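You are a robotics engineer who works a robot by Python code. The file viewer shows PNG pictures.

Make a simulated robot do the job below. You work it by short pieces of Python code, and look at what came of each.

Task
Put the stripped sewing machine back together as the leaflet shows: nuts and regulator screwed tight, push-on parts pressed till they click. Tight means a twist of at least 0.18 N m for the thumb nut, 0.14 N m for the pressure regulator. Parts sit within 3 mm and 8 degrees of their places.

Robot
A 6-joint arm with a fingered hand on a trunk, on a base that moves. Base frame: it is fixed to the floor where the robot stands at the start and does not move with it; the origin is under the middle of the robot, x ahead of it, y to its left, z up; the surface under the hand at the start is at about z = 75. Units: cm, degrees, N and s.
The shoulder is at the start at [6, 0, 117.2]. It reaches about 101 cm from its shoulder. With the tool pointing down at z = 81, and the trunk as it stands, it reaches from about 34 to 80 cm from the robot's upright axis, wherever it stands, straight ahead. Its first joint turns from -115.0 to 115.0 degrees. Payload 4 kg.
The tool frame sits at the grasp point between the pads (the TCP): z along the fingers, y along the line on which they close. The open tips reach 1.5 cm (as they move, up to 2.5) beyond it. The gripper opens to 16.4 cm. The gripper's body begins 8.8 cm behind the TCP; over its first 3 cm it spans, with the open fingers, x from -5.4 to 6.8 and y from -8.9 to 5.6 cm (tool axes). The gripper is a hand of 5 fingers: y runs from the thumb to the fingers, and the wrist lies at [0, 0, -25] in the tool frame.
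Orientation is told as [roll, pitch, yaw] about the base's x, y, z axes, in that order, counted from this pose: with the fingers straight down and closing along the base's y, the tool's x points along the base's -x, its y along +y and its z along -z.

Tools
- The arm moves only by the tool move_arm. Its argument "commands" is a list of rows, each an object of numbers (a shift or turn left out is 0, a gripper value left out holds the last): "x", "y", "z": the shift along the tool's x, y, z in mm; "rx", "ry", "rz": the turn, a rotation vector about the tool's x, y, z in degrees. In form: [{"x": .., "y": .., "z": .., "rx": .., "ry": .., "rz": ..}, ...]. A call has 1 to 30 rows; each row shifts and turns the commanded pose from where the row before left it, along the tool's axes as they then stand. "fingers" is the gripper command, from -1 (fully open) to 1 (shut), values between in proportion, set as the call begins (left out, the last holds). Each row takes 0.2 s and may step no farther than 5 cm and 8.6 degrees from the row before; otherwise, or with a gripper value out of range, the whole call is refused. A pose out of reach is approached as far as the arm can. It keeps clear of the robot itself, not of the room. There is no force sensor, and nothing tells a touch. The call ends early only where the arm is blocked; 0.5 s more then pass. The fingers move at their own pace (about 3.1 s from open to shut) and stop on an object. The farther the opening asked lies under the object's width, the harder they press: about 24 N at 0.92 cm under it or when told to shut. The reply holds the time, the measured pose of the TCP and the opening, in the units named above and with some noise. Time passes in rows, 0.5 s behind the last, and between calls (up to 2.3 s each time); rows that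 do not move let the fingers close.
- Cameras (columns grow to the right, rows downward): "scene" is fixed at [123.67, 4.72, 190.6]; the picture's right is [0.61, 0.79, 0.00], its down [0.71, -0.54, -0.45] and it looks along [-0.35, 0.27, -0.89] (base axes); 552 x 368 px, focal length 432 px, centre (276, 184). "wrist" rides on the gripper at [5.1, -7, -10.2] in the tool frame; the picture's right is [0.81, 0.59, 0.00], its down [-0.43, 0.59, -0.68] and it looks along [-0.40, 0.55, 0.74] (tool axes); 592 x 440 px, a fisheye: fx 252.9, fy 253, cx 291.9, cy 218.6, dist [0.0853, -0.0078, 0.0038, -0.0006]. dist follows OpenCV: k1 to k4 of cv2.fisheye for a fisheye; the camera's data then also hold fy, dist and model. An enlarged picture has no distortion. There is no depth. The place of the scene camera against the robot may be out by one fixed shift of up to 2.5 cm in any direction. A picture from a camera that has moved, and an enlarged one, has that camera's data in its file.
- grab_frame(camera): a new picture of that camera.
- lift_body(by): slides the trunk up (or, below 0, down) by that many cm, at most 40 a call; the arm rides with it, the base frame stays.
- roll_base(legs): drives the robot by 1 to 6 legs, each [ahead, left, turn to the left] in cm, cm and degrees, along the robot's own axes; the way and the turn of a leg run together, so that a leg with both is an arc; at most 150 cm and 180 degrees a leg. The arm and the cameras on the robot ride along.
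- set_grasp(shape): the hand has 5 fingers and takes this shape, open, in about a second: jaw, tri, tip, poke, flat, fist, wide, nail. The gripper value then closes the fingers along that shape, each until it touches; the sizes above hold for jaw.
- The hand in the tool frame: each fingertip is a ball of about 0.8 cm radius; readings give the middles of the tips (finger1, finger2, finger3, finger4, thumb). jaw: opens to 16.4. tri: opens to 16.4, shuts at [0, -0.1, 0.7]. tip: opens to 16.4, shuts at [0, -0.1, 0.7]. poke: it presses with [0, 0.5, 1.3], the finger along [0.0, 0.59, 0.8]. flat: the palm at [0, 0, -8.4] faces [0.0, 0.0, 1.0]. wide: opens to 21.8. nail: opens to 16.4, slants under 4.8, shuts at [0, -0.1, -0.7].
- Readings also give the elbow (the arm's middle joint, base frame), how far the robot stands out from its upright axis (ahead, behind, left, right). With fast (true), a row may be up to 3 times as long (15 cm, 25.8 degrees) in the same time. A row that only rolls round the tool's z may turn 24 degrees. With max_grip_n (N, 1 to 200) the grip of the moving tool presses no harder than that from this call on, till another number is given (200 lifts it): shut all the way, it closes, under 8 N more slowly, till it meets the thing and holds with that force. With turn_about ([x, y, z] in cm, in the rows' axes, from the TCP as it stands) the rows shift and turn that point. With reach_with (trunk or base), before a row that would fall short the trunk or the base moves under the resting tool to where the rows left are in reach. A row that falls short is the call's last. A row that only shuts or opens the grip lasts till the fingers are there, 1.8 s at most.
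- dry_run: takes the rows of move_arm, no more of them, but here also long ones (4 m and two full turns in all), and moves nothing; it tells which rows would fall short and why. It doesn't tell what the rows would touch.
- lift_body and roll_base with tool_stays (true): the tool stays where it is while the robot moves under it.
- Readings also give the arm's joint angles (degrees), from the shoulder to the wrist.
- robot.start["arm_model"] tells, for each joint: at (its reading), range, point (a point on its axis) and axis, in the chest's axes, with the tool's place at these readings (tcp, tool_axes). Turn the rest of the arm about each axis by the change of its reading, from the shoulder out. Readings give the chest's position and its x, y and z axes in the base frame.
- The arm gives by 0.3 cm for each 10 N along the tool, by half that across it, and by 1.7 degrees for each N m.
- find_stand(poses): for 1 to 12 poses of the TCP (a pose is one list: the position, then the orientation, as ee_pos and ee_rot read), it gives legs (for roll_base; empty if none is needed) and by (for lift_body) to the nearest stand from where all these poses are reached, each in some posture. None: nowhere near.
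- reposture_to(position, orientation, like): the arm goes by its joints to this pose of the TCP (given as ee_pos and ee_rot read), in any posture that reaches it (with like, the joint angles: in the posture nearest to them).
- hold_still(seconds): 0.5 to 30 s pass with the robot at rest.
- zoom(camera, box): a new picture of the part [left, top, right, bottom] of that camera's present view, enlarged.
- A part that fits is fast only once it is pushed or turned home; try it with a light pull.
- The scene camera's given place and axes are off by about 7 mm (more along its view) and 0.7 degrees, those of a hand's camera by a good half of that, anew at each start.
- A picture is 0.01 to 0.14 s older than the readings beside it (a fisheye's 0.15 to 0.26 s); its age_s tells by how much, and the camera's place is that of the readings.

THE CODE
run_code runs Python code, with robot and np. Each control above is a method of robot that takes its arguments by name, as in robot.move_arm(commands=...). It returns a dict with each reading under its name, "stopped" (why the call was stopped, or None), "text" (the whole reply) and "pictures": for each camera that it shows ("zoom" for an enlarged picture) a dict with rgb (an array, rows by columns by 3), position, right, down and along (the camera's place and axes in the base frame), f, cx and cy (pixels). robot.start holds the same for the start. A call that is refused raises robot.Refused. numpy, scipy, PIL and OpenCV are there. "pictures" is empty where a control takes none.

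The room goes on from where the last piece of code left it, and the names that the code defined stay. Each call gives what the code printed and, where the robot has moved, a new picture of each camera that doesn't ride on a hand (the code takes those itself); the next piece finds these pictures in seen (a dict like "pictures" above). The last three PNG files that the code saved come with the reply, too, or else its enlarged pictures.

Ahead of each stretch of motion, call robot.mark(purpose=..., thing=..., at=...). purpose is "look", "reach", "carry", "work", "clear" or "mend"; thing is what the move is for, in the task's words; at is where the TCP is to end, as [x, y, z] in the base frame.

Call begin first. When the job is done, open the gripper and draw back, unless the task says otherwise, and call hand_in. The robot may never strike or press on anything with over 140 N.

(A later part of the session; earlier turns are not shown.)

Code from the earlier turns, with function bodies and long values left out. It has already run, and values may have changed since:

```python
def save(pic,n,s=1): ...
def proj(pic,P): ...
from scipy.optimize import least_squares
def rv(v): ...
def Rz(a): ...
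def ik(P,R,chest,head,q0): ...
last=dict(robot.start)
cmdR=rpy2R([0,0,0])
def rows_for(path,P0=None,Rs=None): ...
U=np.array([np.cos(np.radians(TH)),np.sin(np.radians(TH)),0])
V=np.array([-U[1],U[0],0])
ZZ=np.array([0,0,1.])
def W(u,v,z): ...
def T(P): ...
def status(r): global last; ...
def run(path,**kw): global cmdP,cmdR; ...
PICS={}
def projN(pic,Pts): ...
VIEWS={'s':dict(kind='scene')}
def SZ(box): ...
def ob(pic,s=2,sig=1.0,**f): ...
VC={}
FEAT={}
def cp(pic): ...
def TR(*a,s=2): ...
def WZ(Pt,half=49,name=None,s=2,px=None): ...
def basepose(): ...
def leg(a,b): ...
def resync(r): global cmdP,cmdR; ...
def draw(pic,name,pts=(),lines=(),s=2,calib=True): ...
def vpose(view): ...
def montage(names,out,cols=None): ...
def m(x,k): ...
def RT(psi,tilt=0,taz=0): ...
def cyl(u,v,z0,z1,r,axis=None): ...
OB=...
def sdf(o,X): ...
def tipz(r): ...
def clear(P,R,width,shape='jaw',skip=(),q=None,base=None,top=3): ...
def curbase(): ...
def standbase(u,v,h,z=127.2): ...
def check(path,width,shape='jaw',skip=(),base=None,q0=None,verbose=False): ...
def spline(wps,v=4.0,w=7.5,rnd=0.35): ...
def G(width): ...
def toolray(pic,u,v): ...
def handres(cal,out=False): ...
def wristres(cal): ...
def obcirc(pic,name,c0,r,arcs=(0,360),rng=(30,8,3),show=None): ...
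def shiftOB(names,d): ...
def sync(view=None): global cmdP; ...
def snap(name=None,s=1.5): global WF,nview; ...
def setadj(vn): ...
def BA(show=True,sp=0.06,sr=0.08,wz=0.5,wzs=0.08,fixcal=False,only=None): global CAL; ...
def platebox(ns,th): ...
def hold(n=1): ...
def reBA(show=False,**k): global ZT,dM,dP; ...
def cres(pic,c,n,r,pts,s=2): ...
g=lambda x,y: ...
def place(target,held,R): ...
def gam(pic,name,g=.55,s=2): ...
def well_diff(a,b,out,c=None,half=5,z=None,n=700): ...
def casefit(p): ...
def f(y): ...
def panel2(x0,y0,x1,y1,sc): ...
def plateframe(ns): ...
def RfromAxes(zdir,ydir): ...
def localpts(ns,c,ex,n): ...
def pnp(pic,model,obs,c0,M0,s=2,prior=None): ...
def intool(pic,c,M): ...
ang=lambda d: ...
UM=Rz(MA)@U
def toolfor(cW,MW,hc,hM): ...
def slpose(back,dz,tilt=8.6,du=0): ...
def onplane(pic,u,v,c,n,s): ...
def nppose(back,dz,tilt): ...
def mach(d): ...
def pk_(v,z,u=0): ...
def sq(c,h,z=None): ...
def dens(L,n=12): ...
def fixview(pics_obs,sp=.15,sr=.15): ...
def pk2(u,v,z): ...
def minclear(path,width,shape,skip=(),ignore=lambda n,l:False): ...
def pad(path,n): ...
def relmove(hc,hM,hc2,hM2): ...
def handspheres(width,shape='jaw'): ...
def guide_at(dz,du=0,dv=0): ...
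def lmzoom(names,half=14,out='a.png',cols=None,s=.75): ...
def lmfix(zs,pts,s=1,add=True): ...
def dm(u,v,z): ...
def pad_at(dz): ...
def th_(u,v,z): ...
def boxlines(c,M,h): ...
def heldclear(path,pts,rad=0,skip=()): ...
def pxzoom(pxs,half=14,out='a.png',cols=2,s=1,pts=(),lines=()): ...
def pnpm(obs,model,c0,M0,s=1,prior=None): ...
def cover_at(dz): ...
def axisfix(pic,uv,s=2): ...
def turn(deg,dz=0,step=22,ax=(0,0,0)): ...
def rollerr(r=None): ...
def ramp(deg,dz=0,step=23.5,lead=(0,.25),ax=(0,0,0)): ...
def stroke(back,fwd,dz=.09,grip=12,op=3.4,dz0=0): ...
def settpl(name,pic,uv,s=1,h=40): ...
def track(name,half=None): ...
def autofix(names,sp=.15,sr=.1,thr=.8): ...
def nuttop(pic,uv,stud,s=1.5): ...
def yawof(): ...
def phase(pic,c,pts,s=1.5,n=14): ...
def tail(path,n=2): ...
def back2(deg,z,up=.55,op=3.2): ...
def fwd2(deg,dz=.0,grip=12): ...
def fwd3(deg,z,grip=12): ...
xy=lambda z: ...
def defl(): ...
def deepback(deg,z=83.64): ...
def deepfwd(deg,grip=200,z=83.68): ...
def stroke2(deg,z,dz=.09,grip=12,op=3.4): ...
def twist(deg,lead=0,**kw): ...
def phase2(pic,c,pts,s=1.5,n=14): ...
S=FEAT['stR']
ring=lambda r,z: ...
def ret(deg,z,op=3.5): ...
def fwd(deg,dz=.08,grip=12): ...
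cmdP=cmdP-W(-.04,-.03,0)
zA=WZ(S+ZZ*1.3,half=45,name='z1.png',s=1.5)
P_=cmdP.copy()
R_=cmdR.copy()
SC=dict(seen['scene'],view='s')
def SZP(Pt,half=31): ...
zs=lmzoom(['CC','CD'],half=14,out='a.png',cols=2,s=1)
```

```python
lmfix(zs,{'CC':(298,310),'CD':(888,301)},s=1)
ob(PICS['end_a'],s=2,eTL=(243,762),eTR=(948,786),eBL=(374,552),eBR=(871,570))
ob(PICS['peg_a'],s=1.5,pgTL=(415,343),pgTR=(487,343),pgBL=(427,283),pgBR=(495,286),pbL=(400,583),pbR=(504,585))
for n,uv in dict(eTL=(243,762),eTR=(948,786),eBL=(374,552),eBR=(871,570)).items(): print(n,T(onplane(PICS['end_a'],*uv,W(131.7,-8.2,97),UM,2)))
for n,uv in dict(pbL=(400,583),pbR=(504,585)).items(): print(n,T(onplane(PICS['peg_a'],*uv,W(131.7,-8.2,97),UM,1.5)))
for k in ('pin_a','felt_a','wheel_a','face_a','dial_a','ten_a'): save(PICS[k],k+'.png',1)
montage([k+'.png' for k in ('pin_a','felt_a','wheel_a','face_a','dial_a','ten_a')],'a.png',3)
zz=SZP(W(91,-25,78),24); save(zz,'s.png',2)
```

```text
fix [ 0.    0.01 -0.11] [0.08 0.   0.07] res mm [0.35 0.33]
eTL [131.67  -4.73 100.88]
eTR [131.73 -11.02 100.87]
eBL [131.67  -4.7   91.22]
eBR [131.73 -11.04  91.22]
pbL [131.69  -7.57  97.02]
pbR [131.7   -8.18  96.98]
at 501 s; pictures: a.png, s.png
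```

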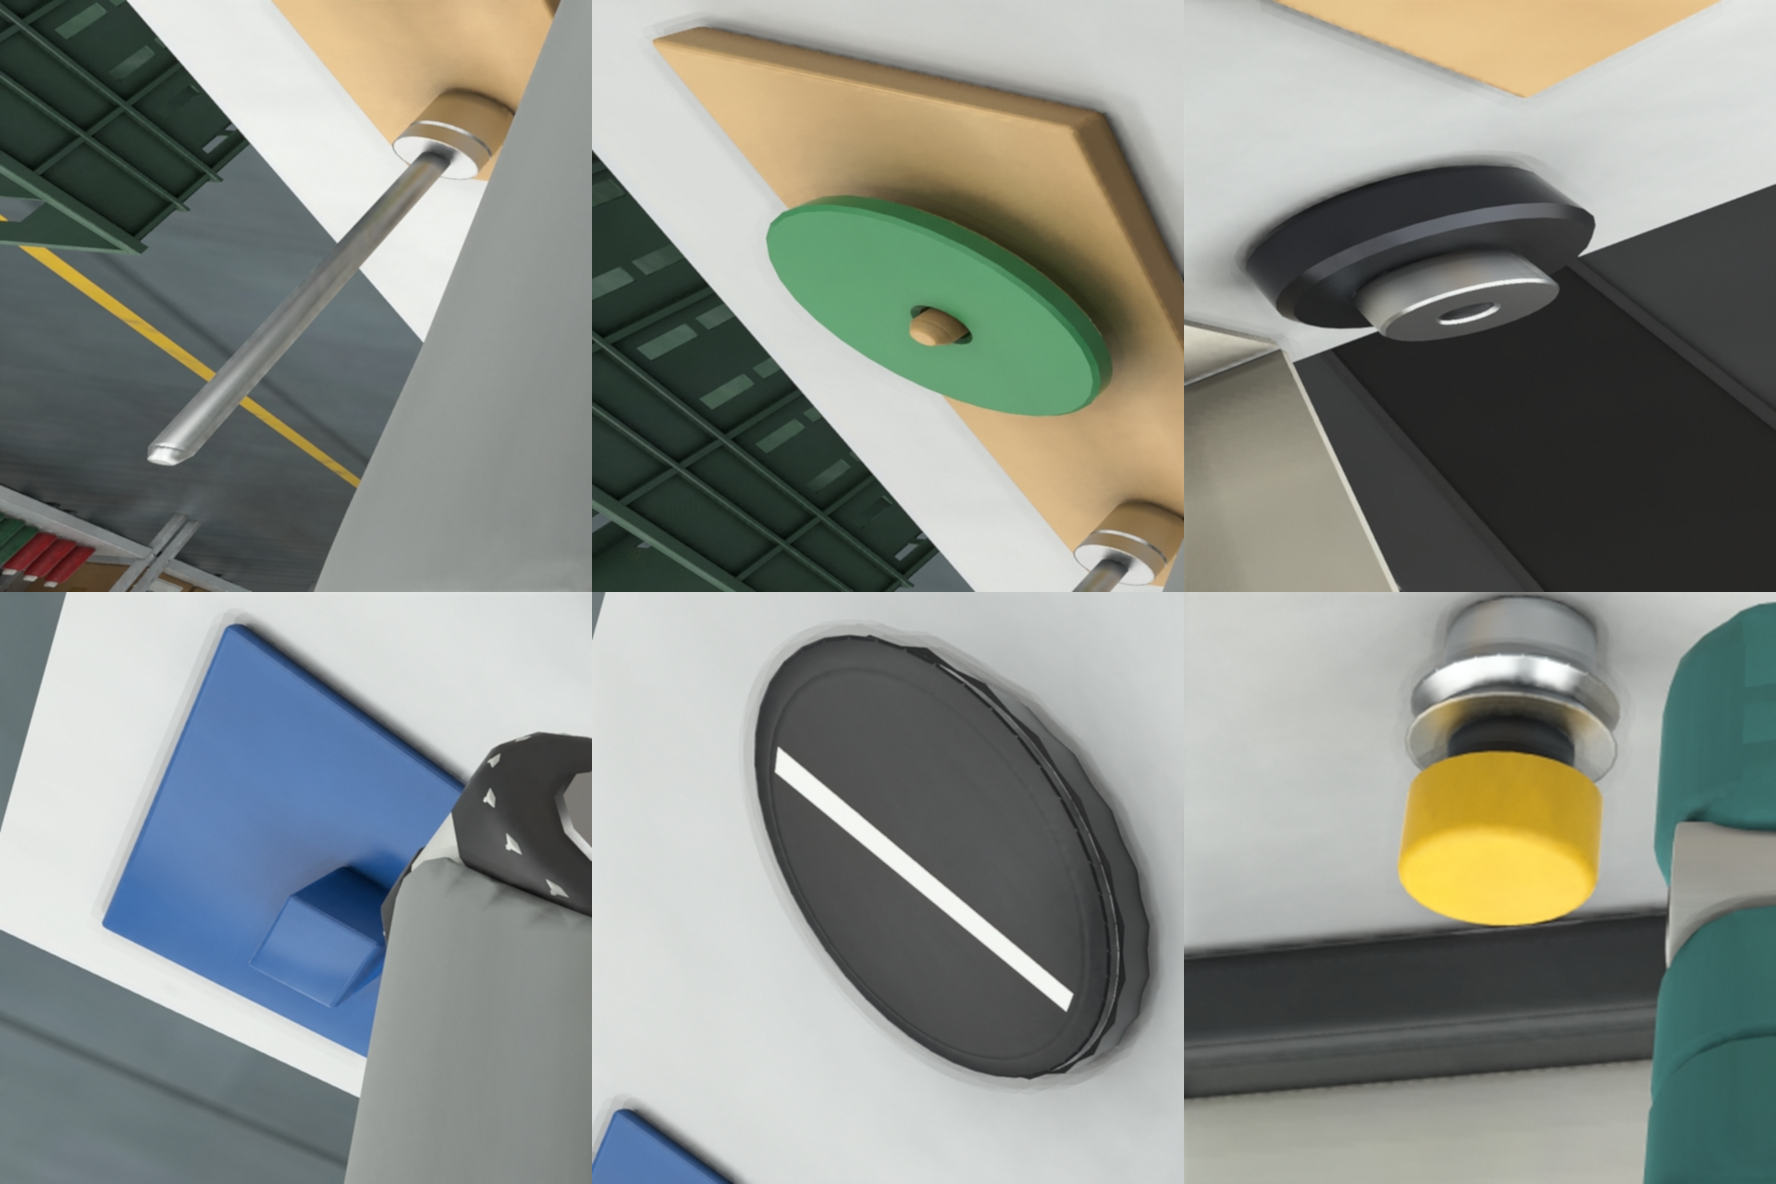

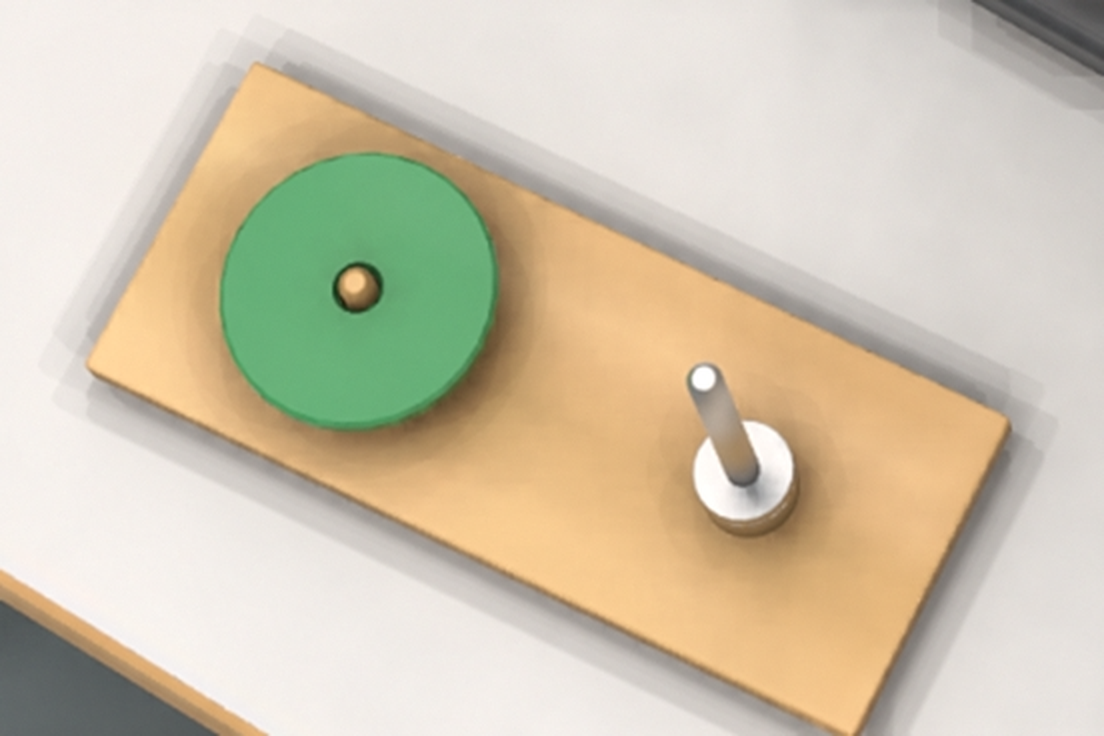

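```python
Rh=lambda roll,az=0.55,el=0: RfromAxes(np.cos(np.radians(el))*(np.cos(np.radians(az))*U+np.sin(np.radians(az))*V)+np.sin(np.radians(el))*ZZ,ZZ)@Rz(roll)
tg={'ocap':(W(70.3,-27.6,76.7),None),'boss':(W(100.3,-8.6,105),None),'bossH':(W(100.3,-8.6,109),None),'pin':(W(94.5,-24.8,77.4),None),'pinH':(W(94.5,-24.8,88),None),'spst':(W(94.5,-8.65,105),None),'felt':(W(87.1,-25.4,77.3),None),'feltH':(W(94.5,-8.65,114),None),'spool':(W(59.9,26,80),None),'spoolH':(W(94.5,-8.65,119),None),'wheel':(W(81.9,23.4,77.5),None),'shaft0':(W(78,-8.75,97.15),1),'shaft1':(W(88,-8.75,97.15),1),'bcap':(W(67.8,23.5,77),None)}
for bu,bv in ((23,-3),):
  print(bu,bv)
  for n,(P,h) in tg.items():
    row=[]
    for zc in (104,110,116,122,128,134):
        b=standbase(bu,bv,0,zc); R=Rh(0) if h else RT(0)
        q,e=ik(P,R,b[0],b[1],np.array([0,50,0,100,0,-50,0.]) if h else np.array([0,60,0,60,0,60,0.])); row.append('%s%3d/%4d'%('X' if e>.05 else ' ',q[3],q[5]))
    print('%7s'%n,' | '.join(row))
```

```text
23 -3
   ocap  113/  35 |  112/  29 |  109/  23 |  105/  18 |   99/  15 |   92/  13
   boss X 48/  80 | X 46/  80 |   44/  80 |   49/  73 |   51/  67 |   50/  63
  bossH X 48/  80 | X 47/  80 | X 45/  80 |   46/  77 |   50/  71 |   51/  66
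    pin   61/  60 |   60/  55 |   56/  52 |   50/  50 |   40/  50 |   18/  56
   pinH   59/  69 |   61/  63 |   61/  59 |   59/  54 |   55/  51 |   48/  50
   spst X 60/  80 |   62/  77 |   67/  70 |   70/  64 |   72/  58 |   71/  53
   felt   82/  50 |   80/  45 |   78/  41 |   73/  38 |   67/  36 |   58/  35
  feltH X 60/  80 | X 60/  80 | X 59/  80 |   65/  74 |   69/  67 |   71/  61
  spool  124/  35 |  123/  27 |  121/  20 |  118/  14 |  113/  10 |  106/   6
 spoolH X 59/  80 | X 60/  80 | X 60/  80 |   60/  80 |   66/  72 |   69/  66
  wheel   89/  47 |   88/  41 |   85/  37 |   81/  34 |   75/  31 |   68/  30
 shaft0 X146/ -80 | X146/ -80 | X146/ -80 | X142/ -80 | X135/ -80 | X128/ -80
 shaft1  137/ -72 |  134/ -80 | X130/ -80 | X126/ -80 | X120/ -80 | X113/ -80
   bcap  115/  35 |  114/  28 |  111/  22 |  107/  17 |  101/  14 |   94/  12
at 501 s; pictures: none, as the robot has not moved
```

```python
b0=basepose(); ch=T(np.array(last['chest position'])); print(b0,ch)
A=(ch[0],ch[1],b0[2]); B=(53.4,70,-90); Cc=(15.4,32,0); E=(23,-3,0)
legs=[leg(A,B),leg(B,Cc),leg(Cc,E)]; print(np.round(legs,1))
robot.mark(purpose='reach',thing='orange cap',at=[float(x) for x in W(70.3,-27.6,76.7)])
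r=robot.roll_base(legs=legs); resync(r); status(r); print(basepose(),T(np.array(last['chest position'])))
```

```text
[ 84.08  55.15 -90.  ] [ 84.3   54.63 122.35]
[[-15.4 -30.9   0. ]
 [ -0.  -59.7  90. ]
 [  7.6 -35.    0. ]]
t 509.0 stop None T [ 86.68  41.51 110.08] err(uvz) [0. 0. 0.] rot [0.1, -0.2, -120.1] rerr [0. 0. 0.] w 4.52 q [-37.4, 55.8, 0.0, 44.9, 0.0, 79.3, 89.1]
[23.51 -2.22  0.2 ] [ 23.75  -2.2  122.31]
at 509 s; pictures: scene
```

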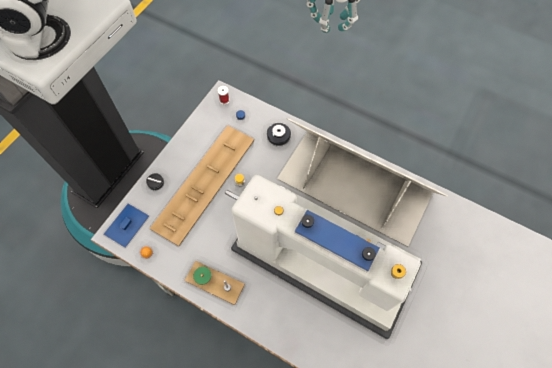

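```python
zo=SZP(W(70.3,-27.6,76.5),10); save(zo,'s.png',1.5)
pa,pb=PICS['ocap_a'],PICS['ocap_b']
for zz_ in (76.6,77,77.4):
    print('top disc',zz_,phase2(pa,W(0,0,zz_),[(436,297),(440,728),(266,520),(611,520),(315,360),(570,365),(330,685),(560,670)])[1:],phase2(pb,W(0,0,zz_),[(292,192),(160,345),(428,345),(205,235),(385,235)],s=1)[1:])
for zz_ in (75.6,76,76.4):
    print('shoulder',zz_,phase2(pa,W(0,0,zz_),[(440,199),(222,420),(672,480),(300,255),(590,268),(645,360),(245,335)])[1:])
print('base',phase2(pa,W(0,0,74.9),[(442,188),(300,246),(590,257),(232,355),(660,380),(678,480)])[1:])
```

```text
top disc 76.6 (np.float64(1.1356680430954587), array([ 70.06, -27.74,  76.6 ])) (np.float64(1.1404423804545438), array([ 70.04, -27.83,  76.6 ]))
top disc 77 (np.float64(1.099678065562915), array([ 70.02, -27.72,  77.  ])) (np.float64(1.092559186342008), array([ 69.97, -27.8 ,  77.  ]))
top disc 77.4 (np.float64(1.063688088039316), array([ 69.97, -27.71,  77.4 ])) (np.float64(1.0446759922305262), array([ 69.91, -27.78,  77.4 ]))
shoulder 75.6 (np.float64(1.5820220859174188), array([ 70.06, -27.76,  75.6 ]))
shoulder 76 (np.float64(1.5355673352880572), array([ 70.02, -27.74,  76.  ]))
shoulder 76.4 (np.float64(1.4891125846553597), array([ 69.98, -27.73,  76.4 ]))
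base (np.float64(1.705277900306539), array([ 70.13, -27.78,  74.9 ]))
at 509 s; pictures: s.png
```

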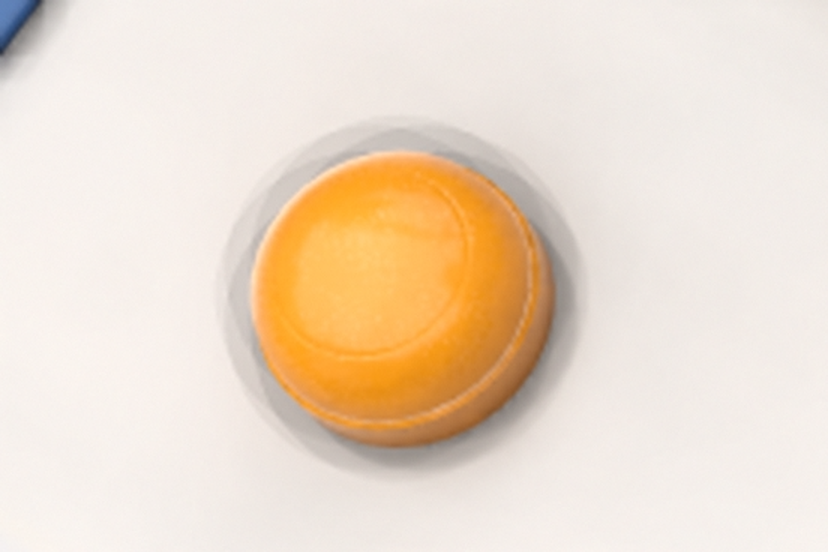

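```python
for zz_ in (74.9,): print('base',phase2(zo,W(0,0,zz_),[(555,295),(540,355),(500,405),(450,437),(395,447),(345,436),(548,250)])[1:])
for zz_ in (75.6,76,76.4): print('shoulder',zz_,phase2(zo,W(0,0,zz_),[(533,280),(515,340),(470,393),(420,420),(375,425),(325,412),(525,230),(490,183)])[1:])
for zz_ in (76.6,77,77.4): print('top',zz_,phase2(zo,W(0,0,zz_),[(470,250),(455,303),(415,342),(360,358),(310,343),(460,207),(430,178)])[1:])
```

```text
base (np.float64(1.6114802345775303), array([ 69.86, -27.73,  74.9 ]))
shoulder 75.6 (np.float64(1.5640579468364584), array([ 69.84, -27.74,  75.6 ]))
shoulder 76 (np.float64(1.5586035247494596), array([ 70.01, -27.78,  76.  ]))
shoulder 76.4 (np.float64(1.553149102659587), array([ 70.17, -27.82,  76.4 ]))
top 76.6 (np.float64(1.1148725306187295), array([ 69.81, -27.71,  76.6 ]))
top 77 (np.float64(1.1109503818251907), array([ 69.98, -27.75,  77.  ]))
top 77.4 (np.float64(1.1070282330308123), array([ 70.15, -27.79,  77.4 ]))
at 509 s; pictures: none, as the robot has not moved
```

```python
OC=W(70.05,-27.76,74.9); OB['p_orange']=('cyl',OC+ZZ*.9,np.eye(3),.9,1.6)
Rn=RT(-72); Ph=OC+ZZ*5.2
wps=[(W(74,5,104),RT(-60)),(Ph+W(0,3,9),Rn),(Ph+ZZ*3,Rn),(Ph,Rn)]
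path=tail(spline(wps,v=4.8)); print(len(path)); check(path,4.8)
print(clear(OC+ZZ*1.8,Rn,4.8,'jaw',('p_orange',)), clear(W(100.32,-8.62,104.85),Rn,4.4,'jaw',('boss',),top=5))
d=robot.dry_run(commands=rows_for(path))['text']; print(d)
if d.startswith('every'):
    r=run(path,fingers=G(4.8))
    snap('w.png'); z1=WZ(OC+ZZ*1,half=40,name='z1.png',s=1.5)
```

```text
21
ikerr 0.00 q end [ 32.  51.   0. 108.  -0.  21.  40.] j6 [21. 76.] maxstep 14.0 [(2.2, 'p_orange', 'nail'), (2.9, 'p_face', 'f4'), (3.4, 'table', 'nail'), (5.4, 'p_rack', 'f5')]
[(-0.0, 'table', 'nail'), (0.5, 'p_face', 'f4'), (3.2, 'p_rack', 'f5')] [(0.2, 'arm', 'nail'), (0.2, 'pillar', 'nail'), (0.9, 'cover', 'f1'), (0.9, 'spst', 'f4'), (1.4, 'trayA', 'f1')]
every row is in reach
fingertips at the last pose, as now bent (base frame): [[77.0, 2.7, 79.2], [78.4, -0.7, 79.3], [75.5, -3.0, 79.2], [72.5, -1.1, 79.2], [73.4, 2.5, 79.2]]
t 514.2 stop None T [ 70.2  -27.59  79.98] err(uvz) [ 0.15  0.17 -0.12] rot [-0.2, 0.0, -140.3] rerr [0.15 0.13 0.1 ] w 4.68 q [32.1, 51.0, 0.0, 108.4, 0.8, 20.6, 39.3]
at 514 s; pictures: scene, w.png, z1.png
```

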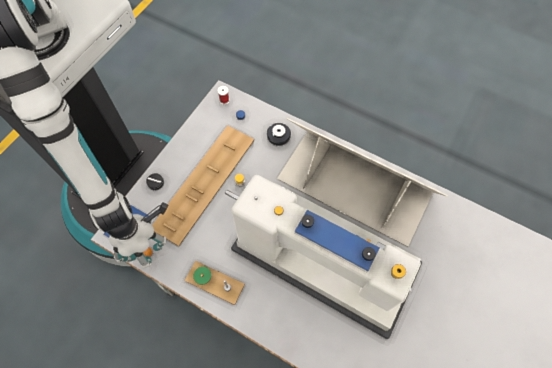

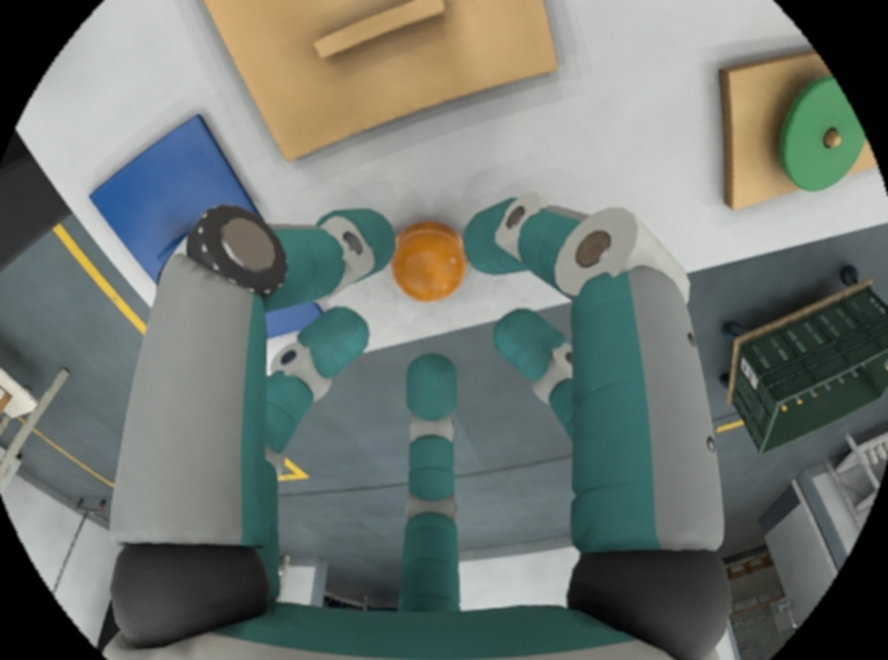

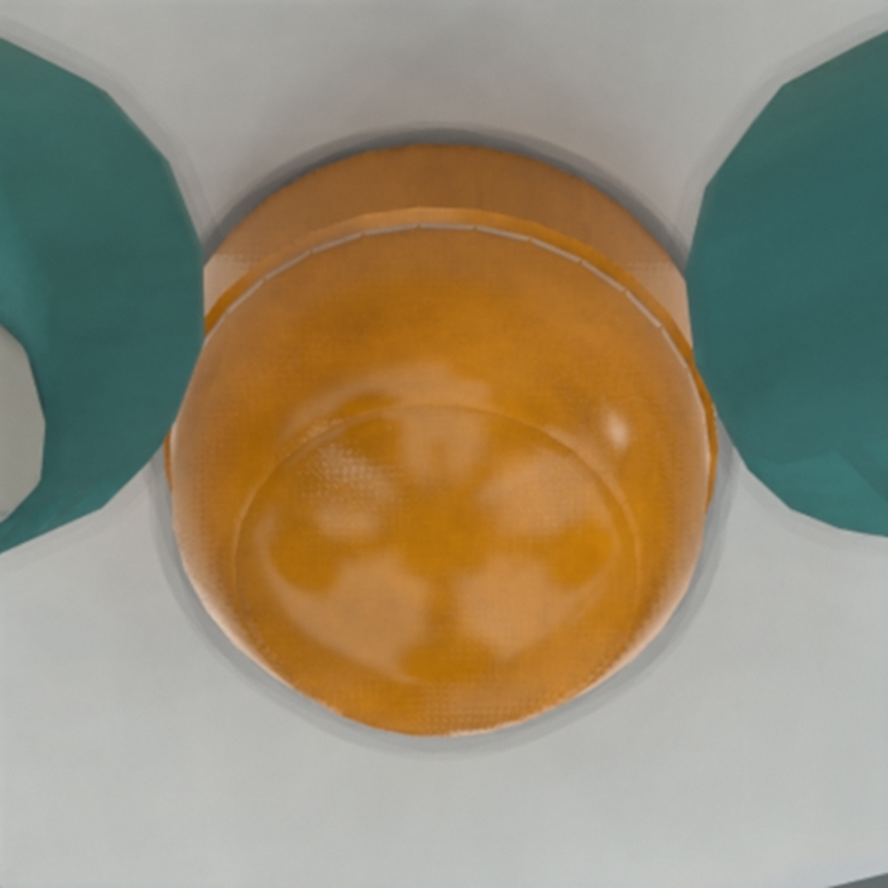

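```python
print('base',phase2(z1,W(0,0,74.9),[(440,144),(330,163),(245,218),(555,166),(640,222),(680,268),(207,262)])[1:])
for zz_ in (75.7,75.9,76.1): print('shoulder',zz_,phase2(z1,W(0,0,zz_),[(420,226),(363,235),(312,253),(265,280),(475,228),(530,239),(580,260),(625,290),(662,327),(708,440),(172,470)])[1:])
for zz_ in (76.7,77.0,77.3): print('top',zz_,phase2(z1,W(0,0,zz_),[(437,404),(330,428),(258,490),(234,570),(545,430),(620,498),(640,570)])[1:])
zs=pxzoom({'fpa':(201,114),'fpb':(90,195),'felt':(832,138),'fpc':(320,310)},half=14,out='a.png',cols=4,s=.75,pts=['fp1','fp2','fp3','fp4','felt'])
```

```text
base (np.float64(1.6307251715481004), array([ 69.96, -27.94,  74.9 ]))
shoulder 75.7 (np.float64(1.5701510804152825), array([ 69.95, -27.96,  75.7 ]))
shoulder 75.9 (np.float64(1.546863502729819), array([ 70.  , -27.84,  75.9 ]))
shoulder 76.1 (np.float64(1.5235759250475556), array([ 70.04, -27.72,  76.1 ]))
top 76.7 (np.float64(1.135837715437163), array([ 69.93, -28.03,  76.7 ]))
top 77.0 (np.float64(1.1085445989079052), array([ 70.  , -27.83,  77.  ]))
top 77.3 (np.float64(1.0812514823748975), array([ 70.08, -27.64,  77.3 ]))
at 514 s; pictures: a.png
```

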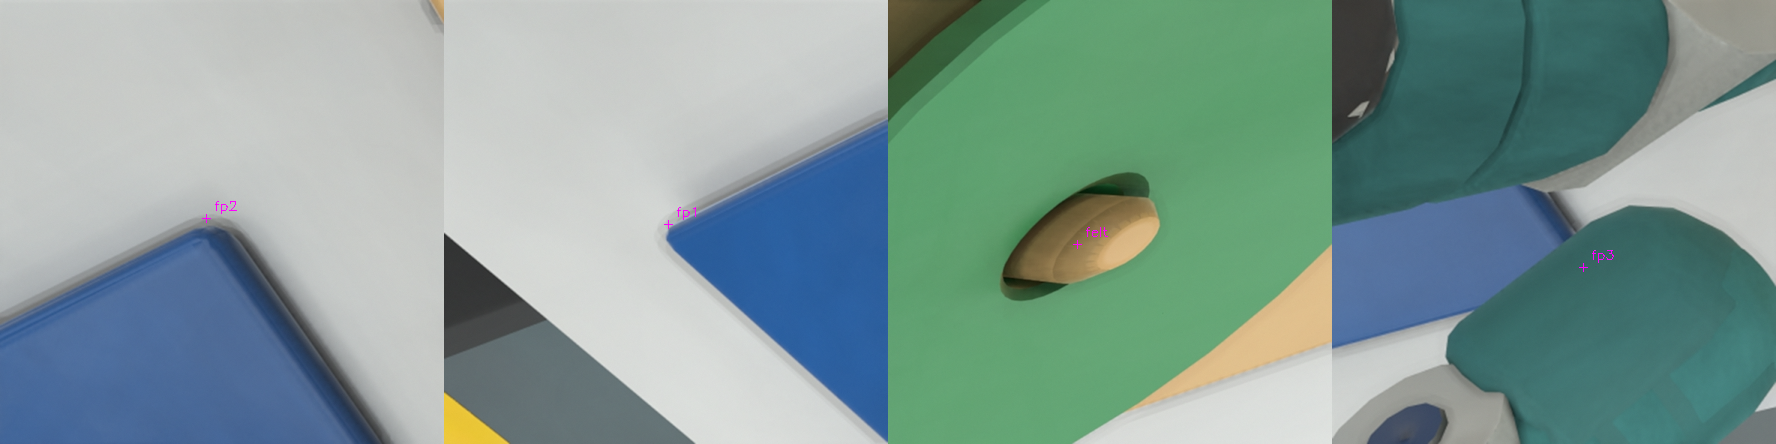

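```python
ob(zs['fpa'],s=.75,fp2=(204,235)); ob(zs['felt'],s=.75,feltP=(1134-888,240),felt=(1076-888,237))
VC.setdefault(WF['view'],VIEWS[WF['view']]['adj'].copy()); sync()
OC=W(69.97,-27.92,74.9); Pg=OC+ZZ*1.85
path=tail(spline([(Pg+ZZ*1.4,Rn),(Pg,Rn)],v=1.5))
r=run(path)
r=run(hold(),fingers=1,max_grip_n=10); defl()
snap('w.png'); z1=WZ(OC+ZZ*1,half=50,name='z1.png',s=1.5)
```

```text
sync [ 0.15  0.13 -0.19]
t 515.4 stop None T [ 69.78 -27.87  76.82] err(uvz) [-0.19  0.05  0.07] rot [-0.2, 0.0, -140.3] rerr [0.15 0.13 0.1 ] w 4.68 q [32.6, 55.5, 0.0, 106.2, 0.9, 18.3, 38.7]
t 516.7 stop None T [ 69.91 -27.9   76.9 ] err(uvz) [-0.06  0.02  0.15] rot [-0.2, 0.0, -140.3] rerr [0.15 0.13 0.1 ] w 2.2 q [32.6, 55.6, 0.0, 106.1, 0.8, 18.4, 38.8]
defl [-0.  -0.3  1.2  1.   2.4] r [2.23 2.4  2.25 1.97 1.93] z [0.77 0.72 0.78 0.7  0.63] roll -0.1
at 517 s; pictures: scene, w.png, z1.png
```

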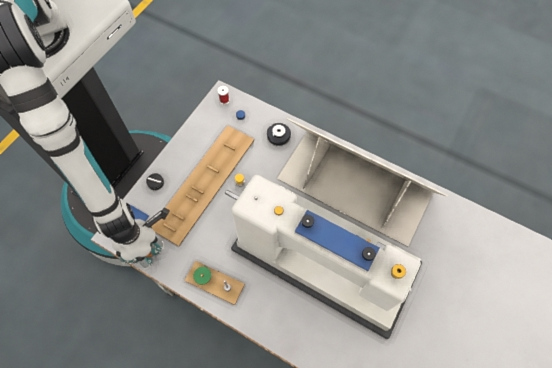

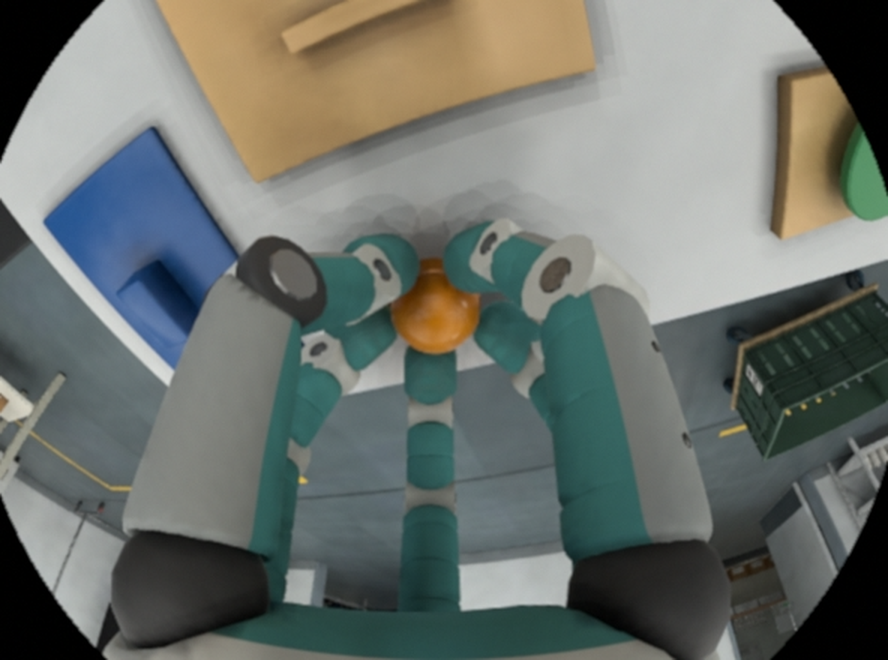

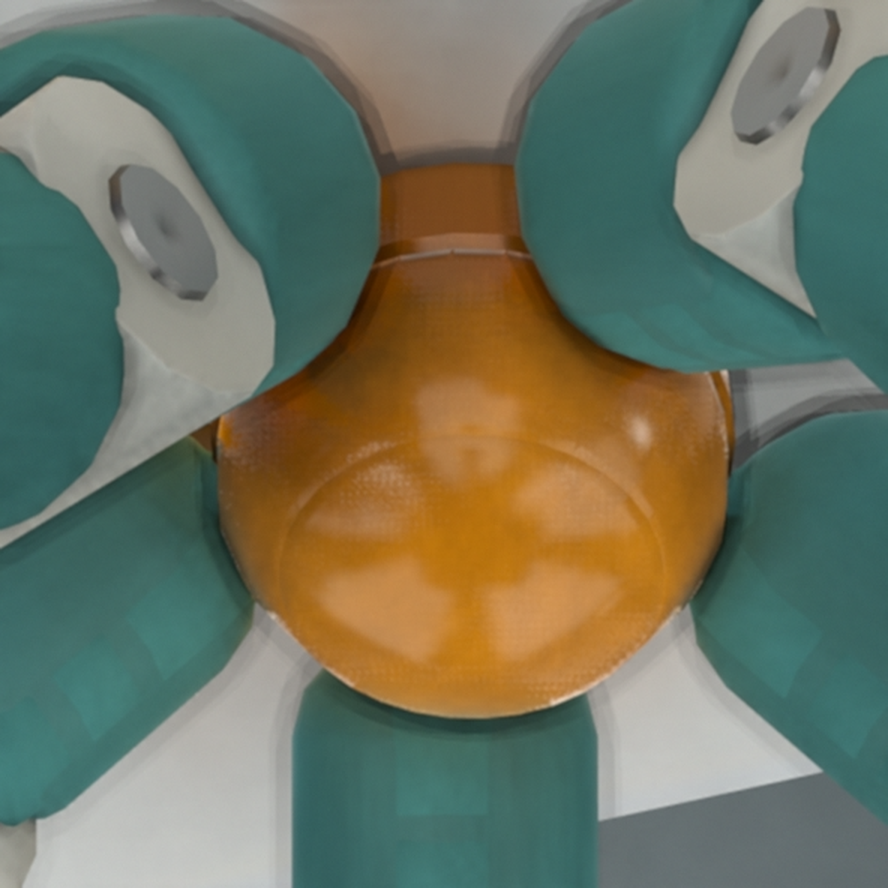

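```python
PICS['face_b']=WZ(None,px=np.array([150,255])/1.5,half=85)
OB.pop('p_orange',None); BS=FEAT['boss']
robot.mark(purpose='carry',thing='orange cap',at=[float(BS[0]),float(BS[1]),105.0])
P_=cmdP.copy(); R_=cmdR.copy(); zprev=z1
r=run([(P_+ZZ*d,R_) for d in (.3,.9,1.4,1.5)]); defl()
snap(); z1=WZ(None,px=np.array([433,303])/1.5,half=50,name='z1.png',s=1.5)
```

```text
t 517.8 stop None T [ 69.9  -27.75  78.3 ] err(uvz) [-0.07  0.17  0.05] rot [-0.2, 0.1, -140.3] rerr [0.22 0.05 0.1 ] w 2.23 q [32.6, 53.3, 0.0, 107.4, 0.8, 19.2, 38.8]
defl [ 3.6  1.6 -0.3  1.5  2.4] r [2.09 2.27 2.11 1.82 1.93] z [0.7  0.59 0.73 0.58 0.63] roll -0.1
at 518 s; pictures: scene, z1.png
```

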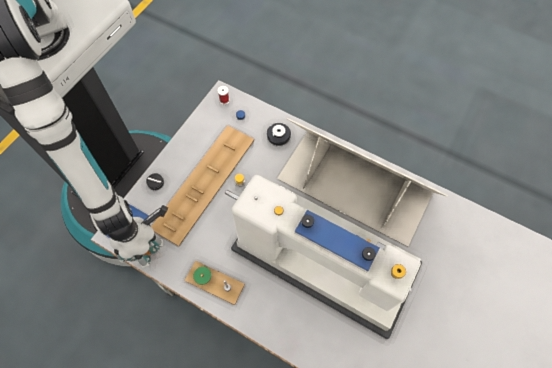

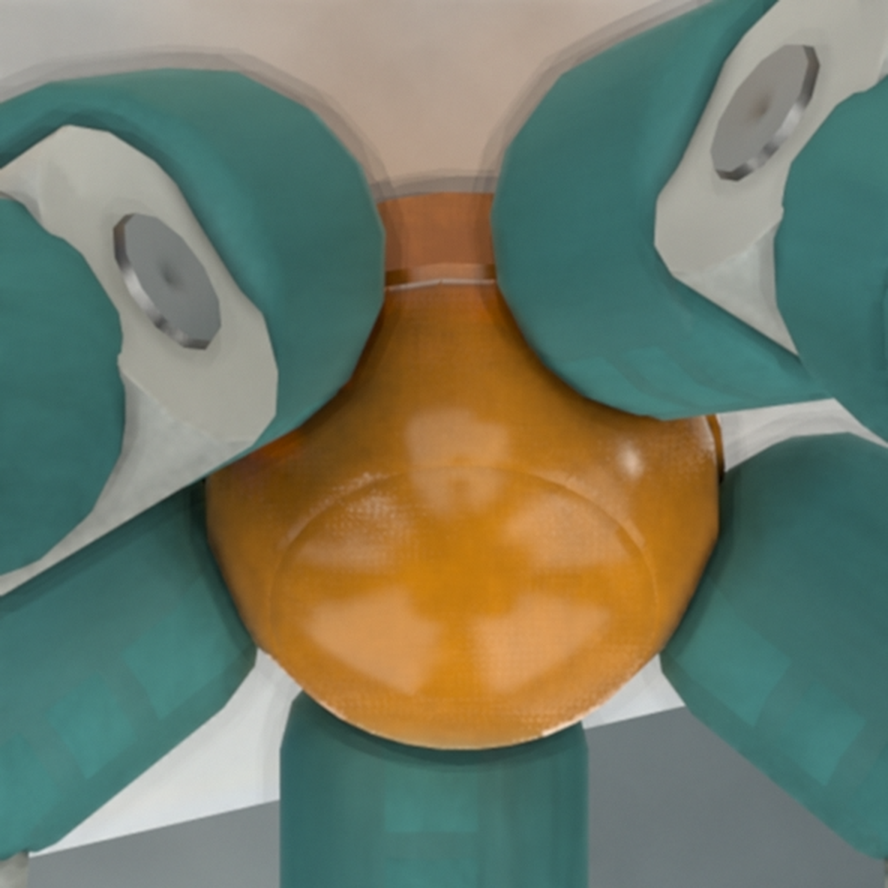

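```python
Ph=BS+ZZ*3.6; Rs_=Rn
wps=[(W(71,-26.5,87),Rn),(W(84,-18,107),Rn),(Ph+W(-2,-1.5,2.4),Rn),(Ph+ZZ*1,Rn),(Ph,Rn)]
path=tail(spline(wps,v=4.6)); print(len(path)); check(path,2.8); print(heldclear(path,[[0,0,1]],1.7))
d=robot.dry_run(commands=rows_for(path))['text']; print(d)
if d.startswith('every'):
    r=run(path); defl()
    snap('w.png'); z1=WZ(None,px=np.array([433,290])/1.5,half=52); draw(z1,'z1.png',pts=['boss'],s=1.5)
    draw(WF,'w.png',pts=['stA','CA','CB','spst','boss'],s=1.5)
```

```text
15
ikerr 0.00 q end [ 5. 55.  0. 52. -0. 74. 67.] j6 [21. 74.] maxstep 12.0 [(1.9, 'boss', 'nail'), (2.5, 'nutA', 'f1'), (2.6, 'arm', 'nail'), (2.6, 'pillar', 'nail')]
(0.9, 'boss')
every row is in reach
fingertips at the last pose, as now bent (base frame): [[97.5, 30.6, 106.5], [98.5, 28.3, 106.6], [96.5, 26.8, 106.5], [94.6, 28.2, 106.6], [95.2, 30.3, 106.5]]
t 521.7 stop None T [100.13  -8.72 107.23] err(uvz) [-0.19 -0.11  0.05] rot [-0.2, 0.0, -140.3] rerr [0.15 0.13 0.1 ] w 2.24 q [5.4, 53.9, 0.0, 52.3, 0.3, 73.6, 66.7]
defl [3.6 1.6 1.2 1.5 2.4] r [2.09 2.27 2.08 1.82 1.93] z [0.7  0.59 0.71 0.58 0.63] roll -0.1
at 522 s; pictures: scene, z1.png, w.png
```

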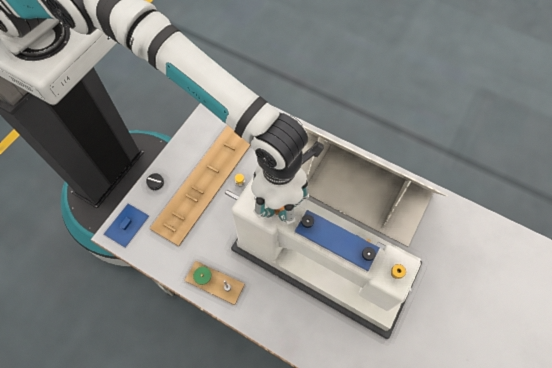

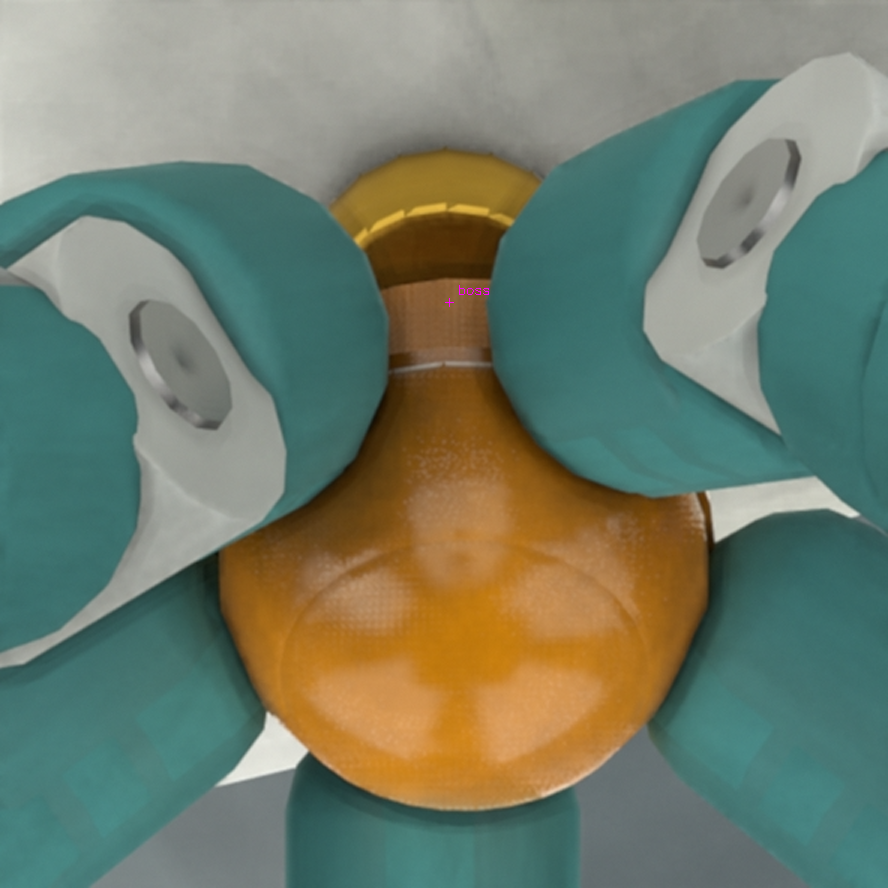

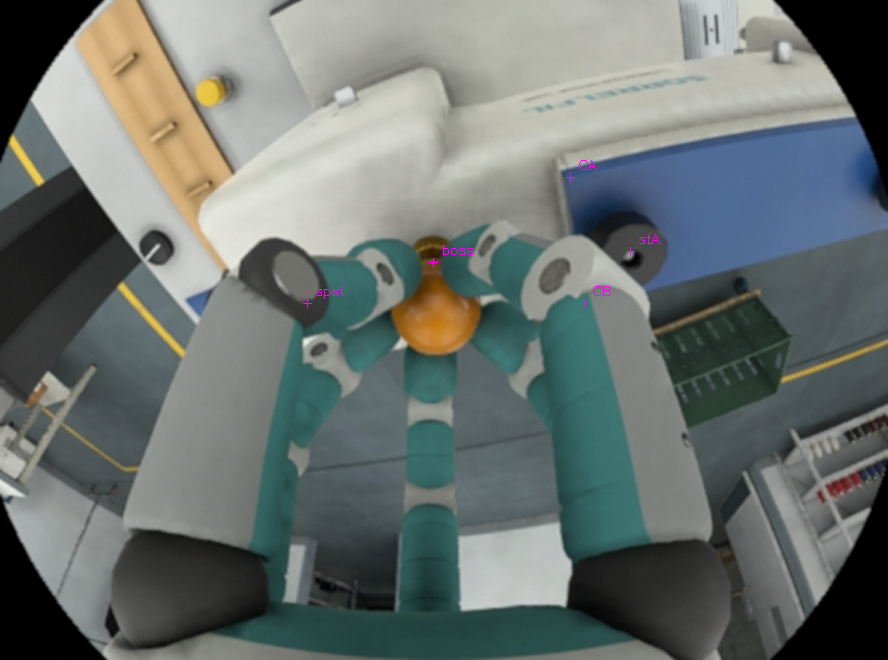

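```python
zs=lmzoom(['CA','stA'],half=16,out='a.png',cols=2,s=1)
PICS['dsh_a']=WZ(None,px=np.array([346,98])/1.5,half=14,name='t0.png',s=1.25); PICS['tstud_b']=WZ(None,px=np.array([783,52])/1.5,half=14,name='t1.png',s=1.25)
montage(['t0.png','t1.png'],'b.png',2)
pb_=PICS['boss_a']
print('boss top',phase2(pb_,BS,[(330,177),(400,200),(435,262),(420,340),(370,415),(300,460),(235,468),(170,430),(152,355),(175,275),(245,200)],s=1)[1:])
print('boss base',phase2(pb_,W(0,0,103.1),[(318,119),(265,124),(212,147),(163,184),(128,230),(106,285),(102,335)],s=1)[1:])
```

```text
boss top (np.float64(0.8880599072458449), array([100.35,  -8.59, 103.58]))
boss base (np.float64(1.0327019603616931), array([100.38,  -8.68, 103.1 ]))
at 522 s; pictures: a.png, b.png
```

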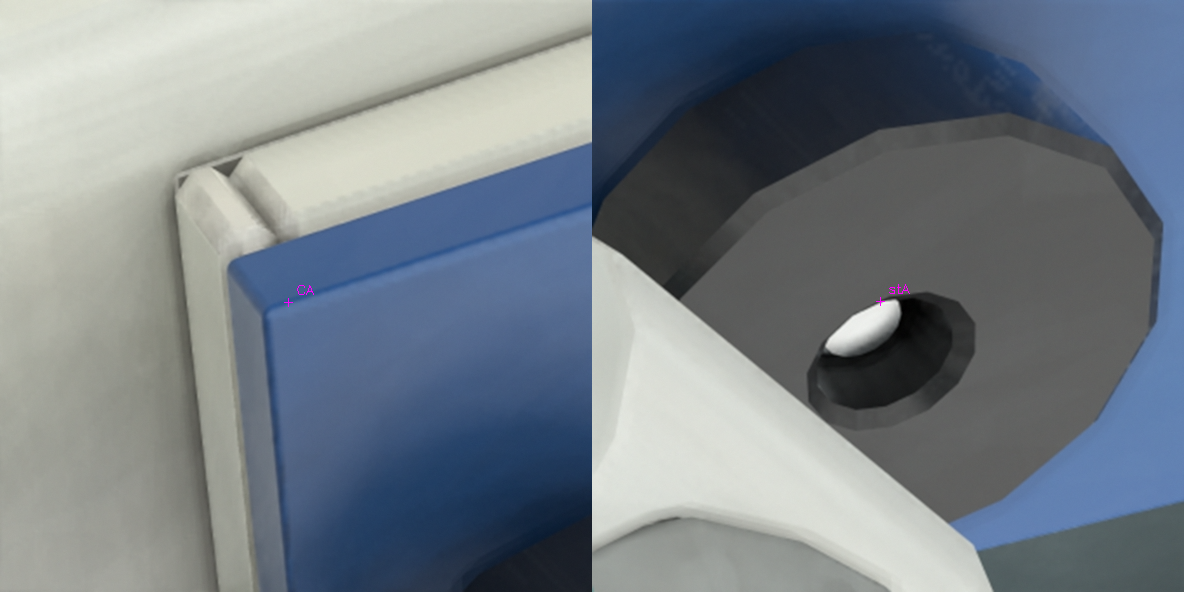

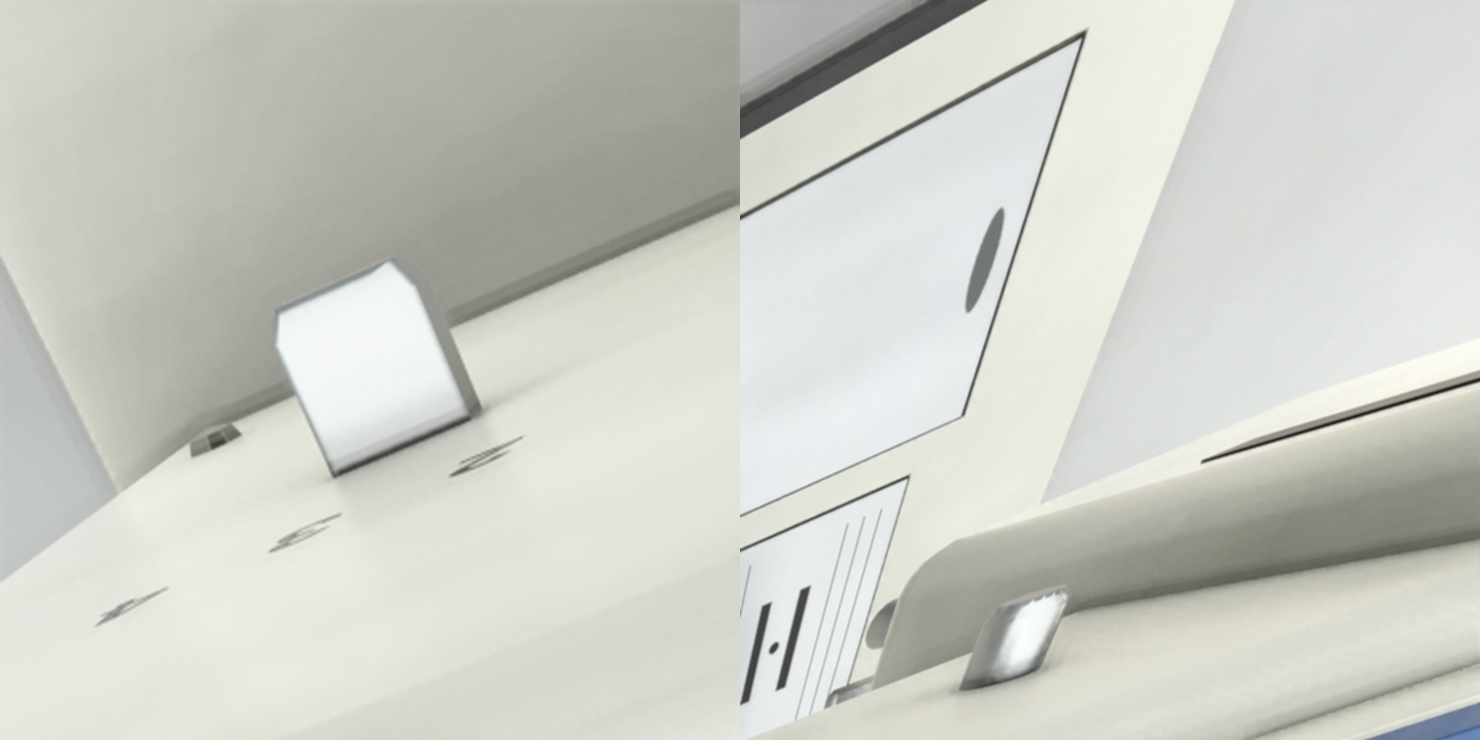

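```python
lmfix(zs,{'CA':(266,313),'stA':(859,319)},s=1)
ob(PICS['dsh_a'],s=1.25,dsT1=(279,311),dsT2=(390,261),dsB1=(333,474),dsB2=(470,417)); ob(PICS['tstud_b'],s=1.25,tstud=(1033-740,595))
Pv,Rv=vpose(WF['view']); print(T(Pv))
th=np.radians(np.arange(0,361,4))
def circ3(c,M,r,z): return np.array([c+M@np.array([r*np.cos(t),r*np.sin(t),z]) for t in th])
def ptfit(items,x0,prior=None):
    """items: (pic,s,[uv],fn(x)->curve); nearest distance in px"""
    def f(x):
        r=[]
        for pic,s,uvs,fn in items:
            q=np.c_[projN(cp(pic),fn(x))]*s; a,b=q[:-1],q[1:]; d=b-a; L=(d**2).sum(1)+1e-12
            for uv in uvs:
                t=np.clip(((np.array(uv)-a)*d).sum(1)/L,0,1); e=np.array(uv)-(a+t[:,None]*d); k=(e**2).sum(1).argmin(); r.append((d[k,0]*e[k,1]-d[k,1]*e[k,0])/np.sqrt(L[k]))
        return np.r_[r,prior(x) if prior else []]
    s_=least_squares(f,np.array(x0,float),diff_step=None,x_scale=.1); print('rms px',np.sqrt(np.mean(s_.fun**2)).round(2),'sd',np.sqrt(np.diag(np.linalg.pinv(s_.jac.T@s_.jac))).round(2)); return s_.x
Mx=lambda x: Rv@rv(np.array([x[3],x[4],0])); cx=lambda x: Pv+Rv@x[:3]
items=[(z1,1.5,[(386,287),(440,279),(490,279)],lambda x: circ3(cx(x),Mx(x),1.61,0)),
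       (z1,1.5,[(390,372),(443,364),(492,365),(702,500),(711,540)],lambda x: circ3(cx(x),Mx(x),1.555,-.82)),
       (z1,1.5,[(460,541),(370,560),(305,608),(281,670),(550,558),(620,605),(648,665)],lambda x: circ3(cx(x),Mx(x),1.125,-1.92))]
x=ptfit(items,[.1,.1,1.9,0,0],prior=lambda x:[(x[2]-1.88)/.1,x[3]/2,x[4]/2]); print(x); xc=x
draw(z1,'z1.png',lines=[it[3](x) for it in items]+[circ3(BS,np.eye(3),.9,0),circ3(BS,np.eye(3),1.03,-.55)],s=1.5)
print('boss in tool',Rv.T@(BS-Pv))
```

```text
fix [ 0.13 -0.01 -0.08] [ 0.01 -0.    0.03] res mm [0.15 0.17]
[100.32  -8.74 107.08]
rms px 1.09 sd [0.01 0.02 0.03 0.24 0.31]
[0.08 0.31 1.99 1.48 2.52]
boss in tool [ 0.04 -0.11  3.5 ]
at 522 s; pictures: z1.png
```

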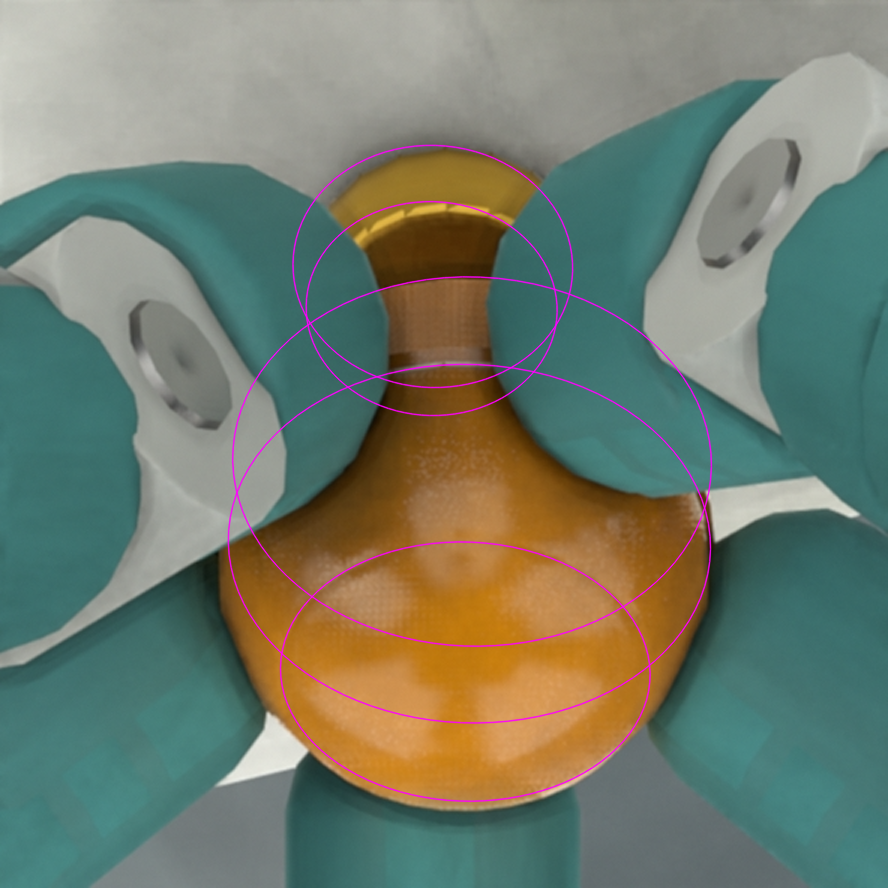

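```python
items2=[items[0],items[1],(z1,1.5,items[2][2],lambda x: circ3(cx(x),Mx(x),1.125,-x[5]))]
x=ptfit(items2,[.1,.1,1.9,0,0,1.92],prior=lambda x:[(x[2]-1.9)/.03,x[3]/.05,x[4]/.05]); print(x)
xb=ptfit([(z1,1.5,[(335,212),(372,172),(405,157),(447,149),(493,154),(538,178)],lambda x: circ3(W(x[0],x[1],103.03),np.eye(3),1.03,0))],[100.3,-8.6]); print(xb)
t_=np.array(last['fingertips']); A=np.c_[2*t_[:,:2],np.ones(5)]; c=np.linalg.lstsq(A,(t_[:,:2]**2).sum(1),rcond=None)[0]; print('tips circle',c[:2],np.sqrt(c[2]+c[:2]@c[:2]))
```

```text
rms px 1.74 sd [0.01 0.01 0.02 0.05 0.05 0.01]
[ 0.06  0.29  1.89 -0.    0.05  1.98]
rms px 1.7 sd [0.01 0.  ]
[100.46  -8.7 ]
tips circle [0.13 0.16] 2.0420435444257525
at 522 s; pictures: none, as the robot has not moved
```

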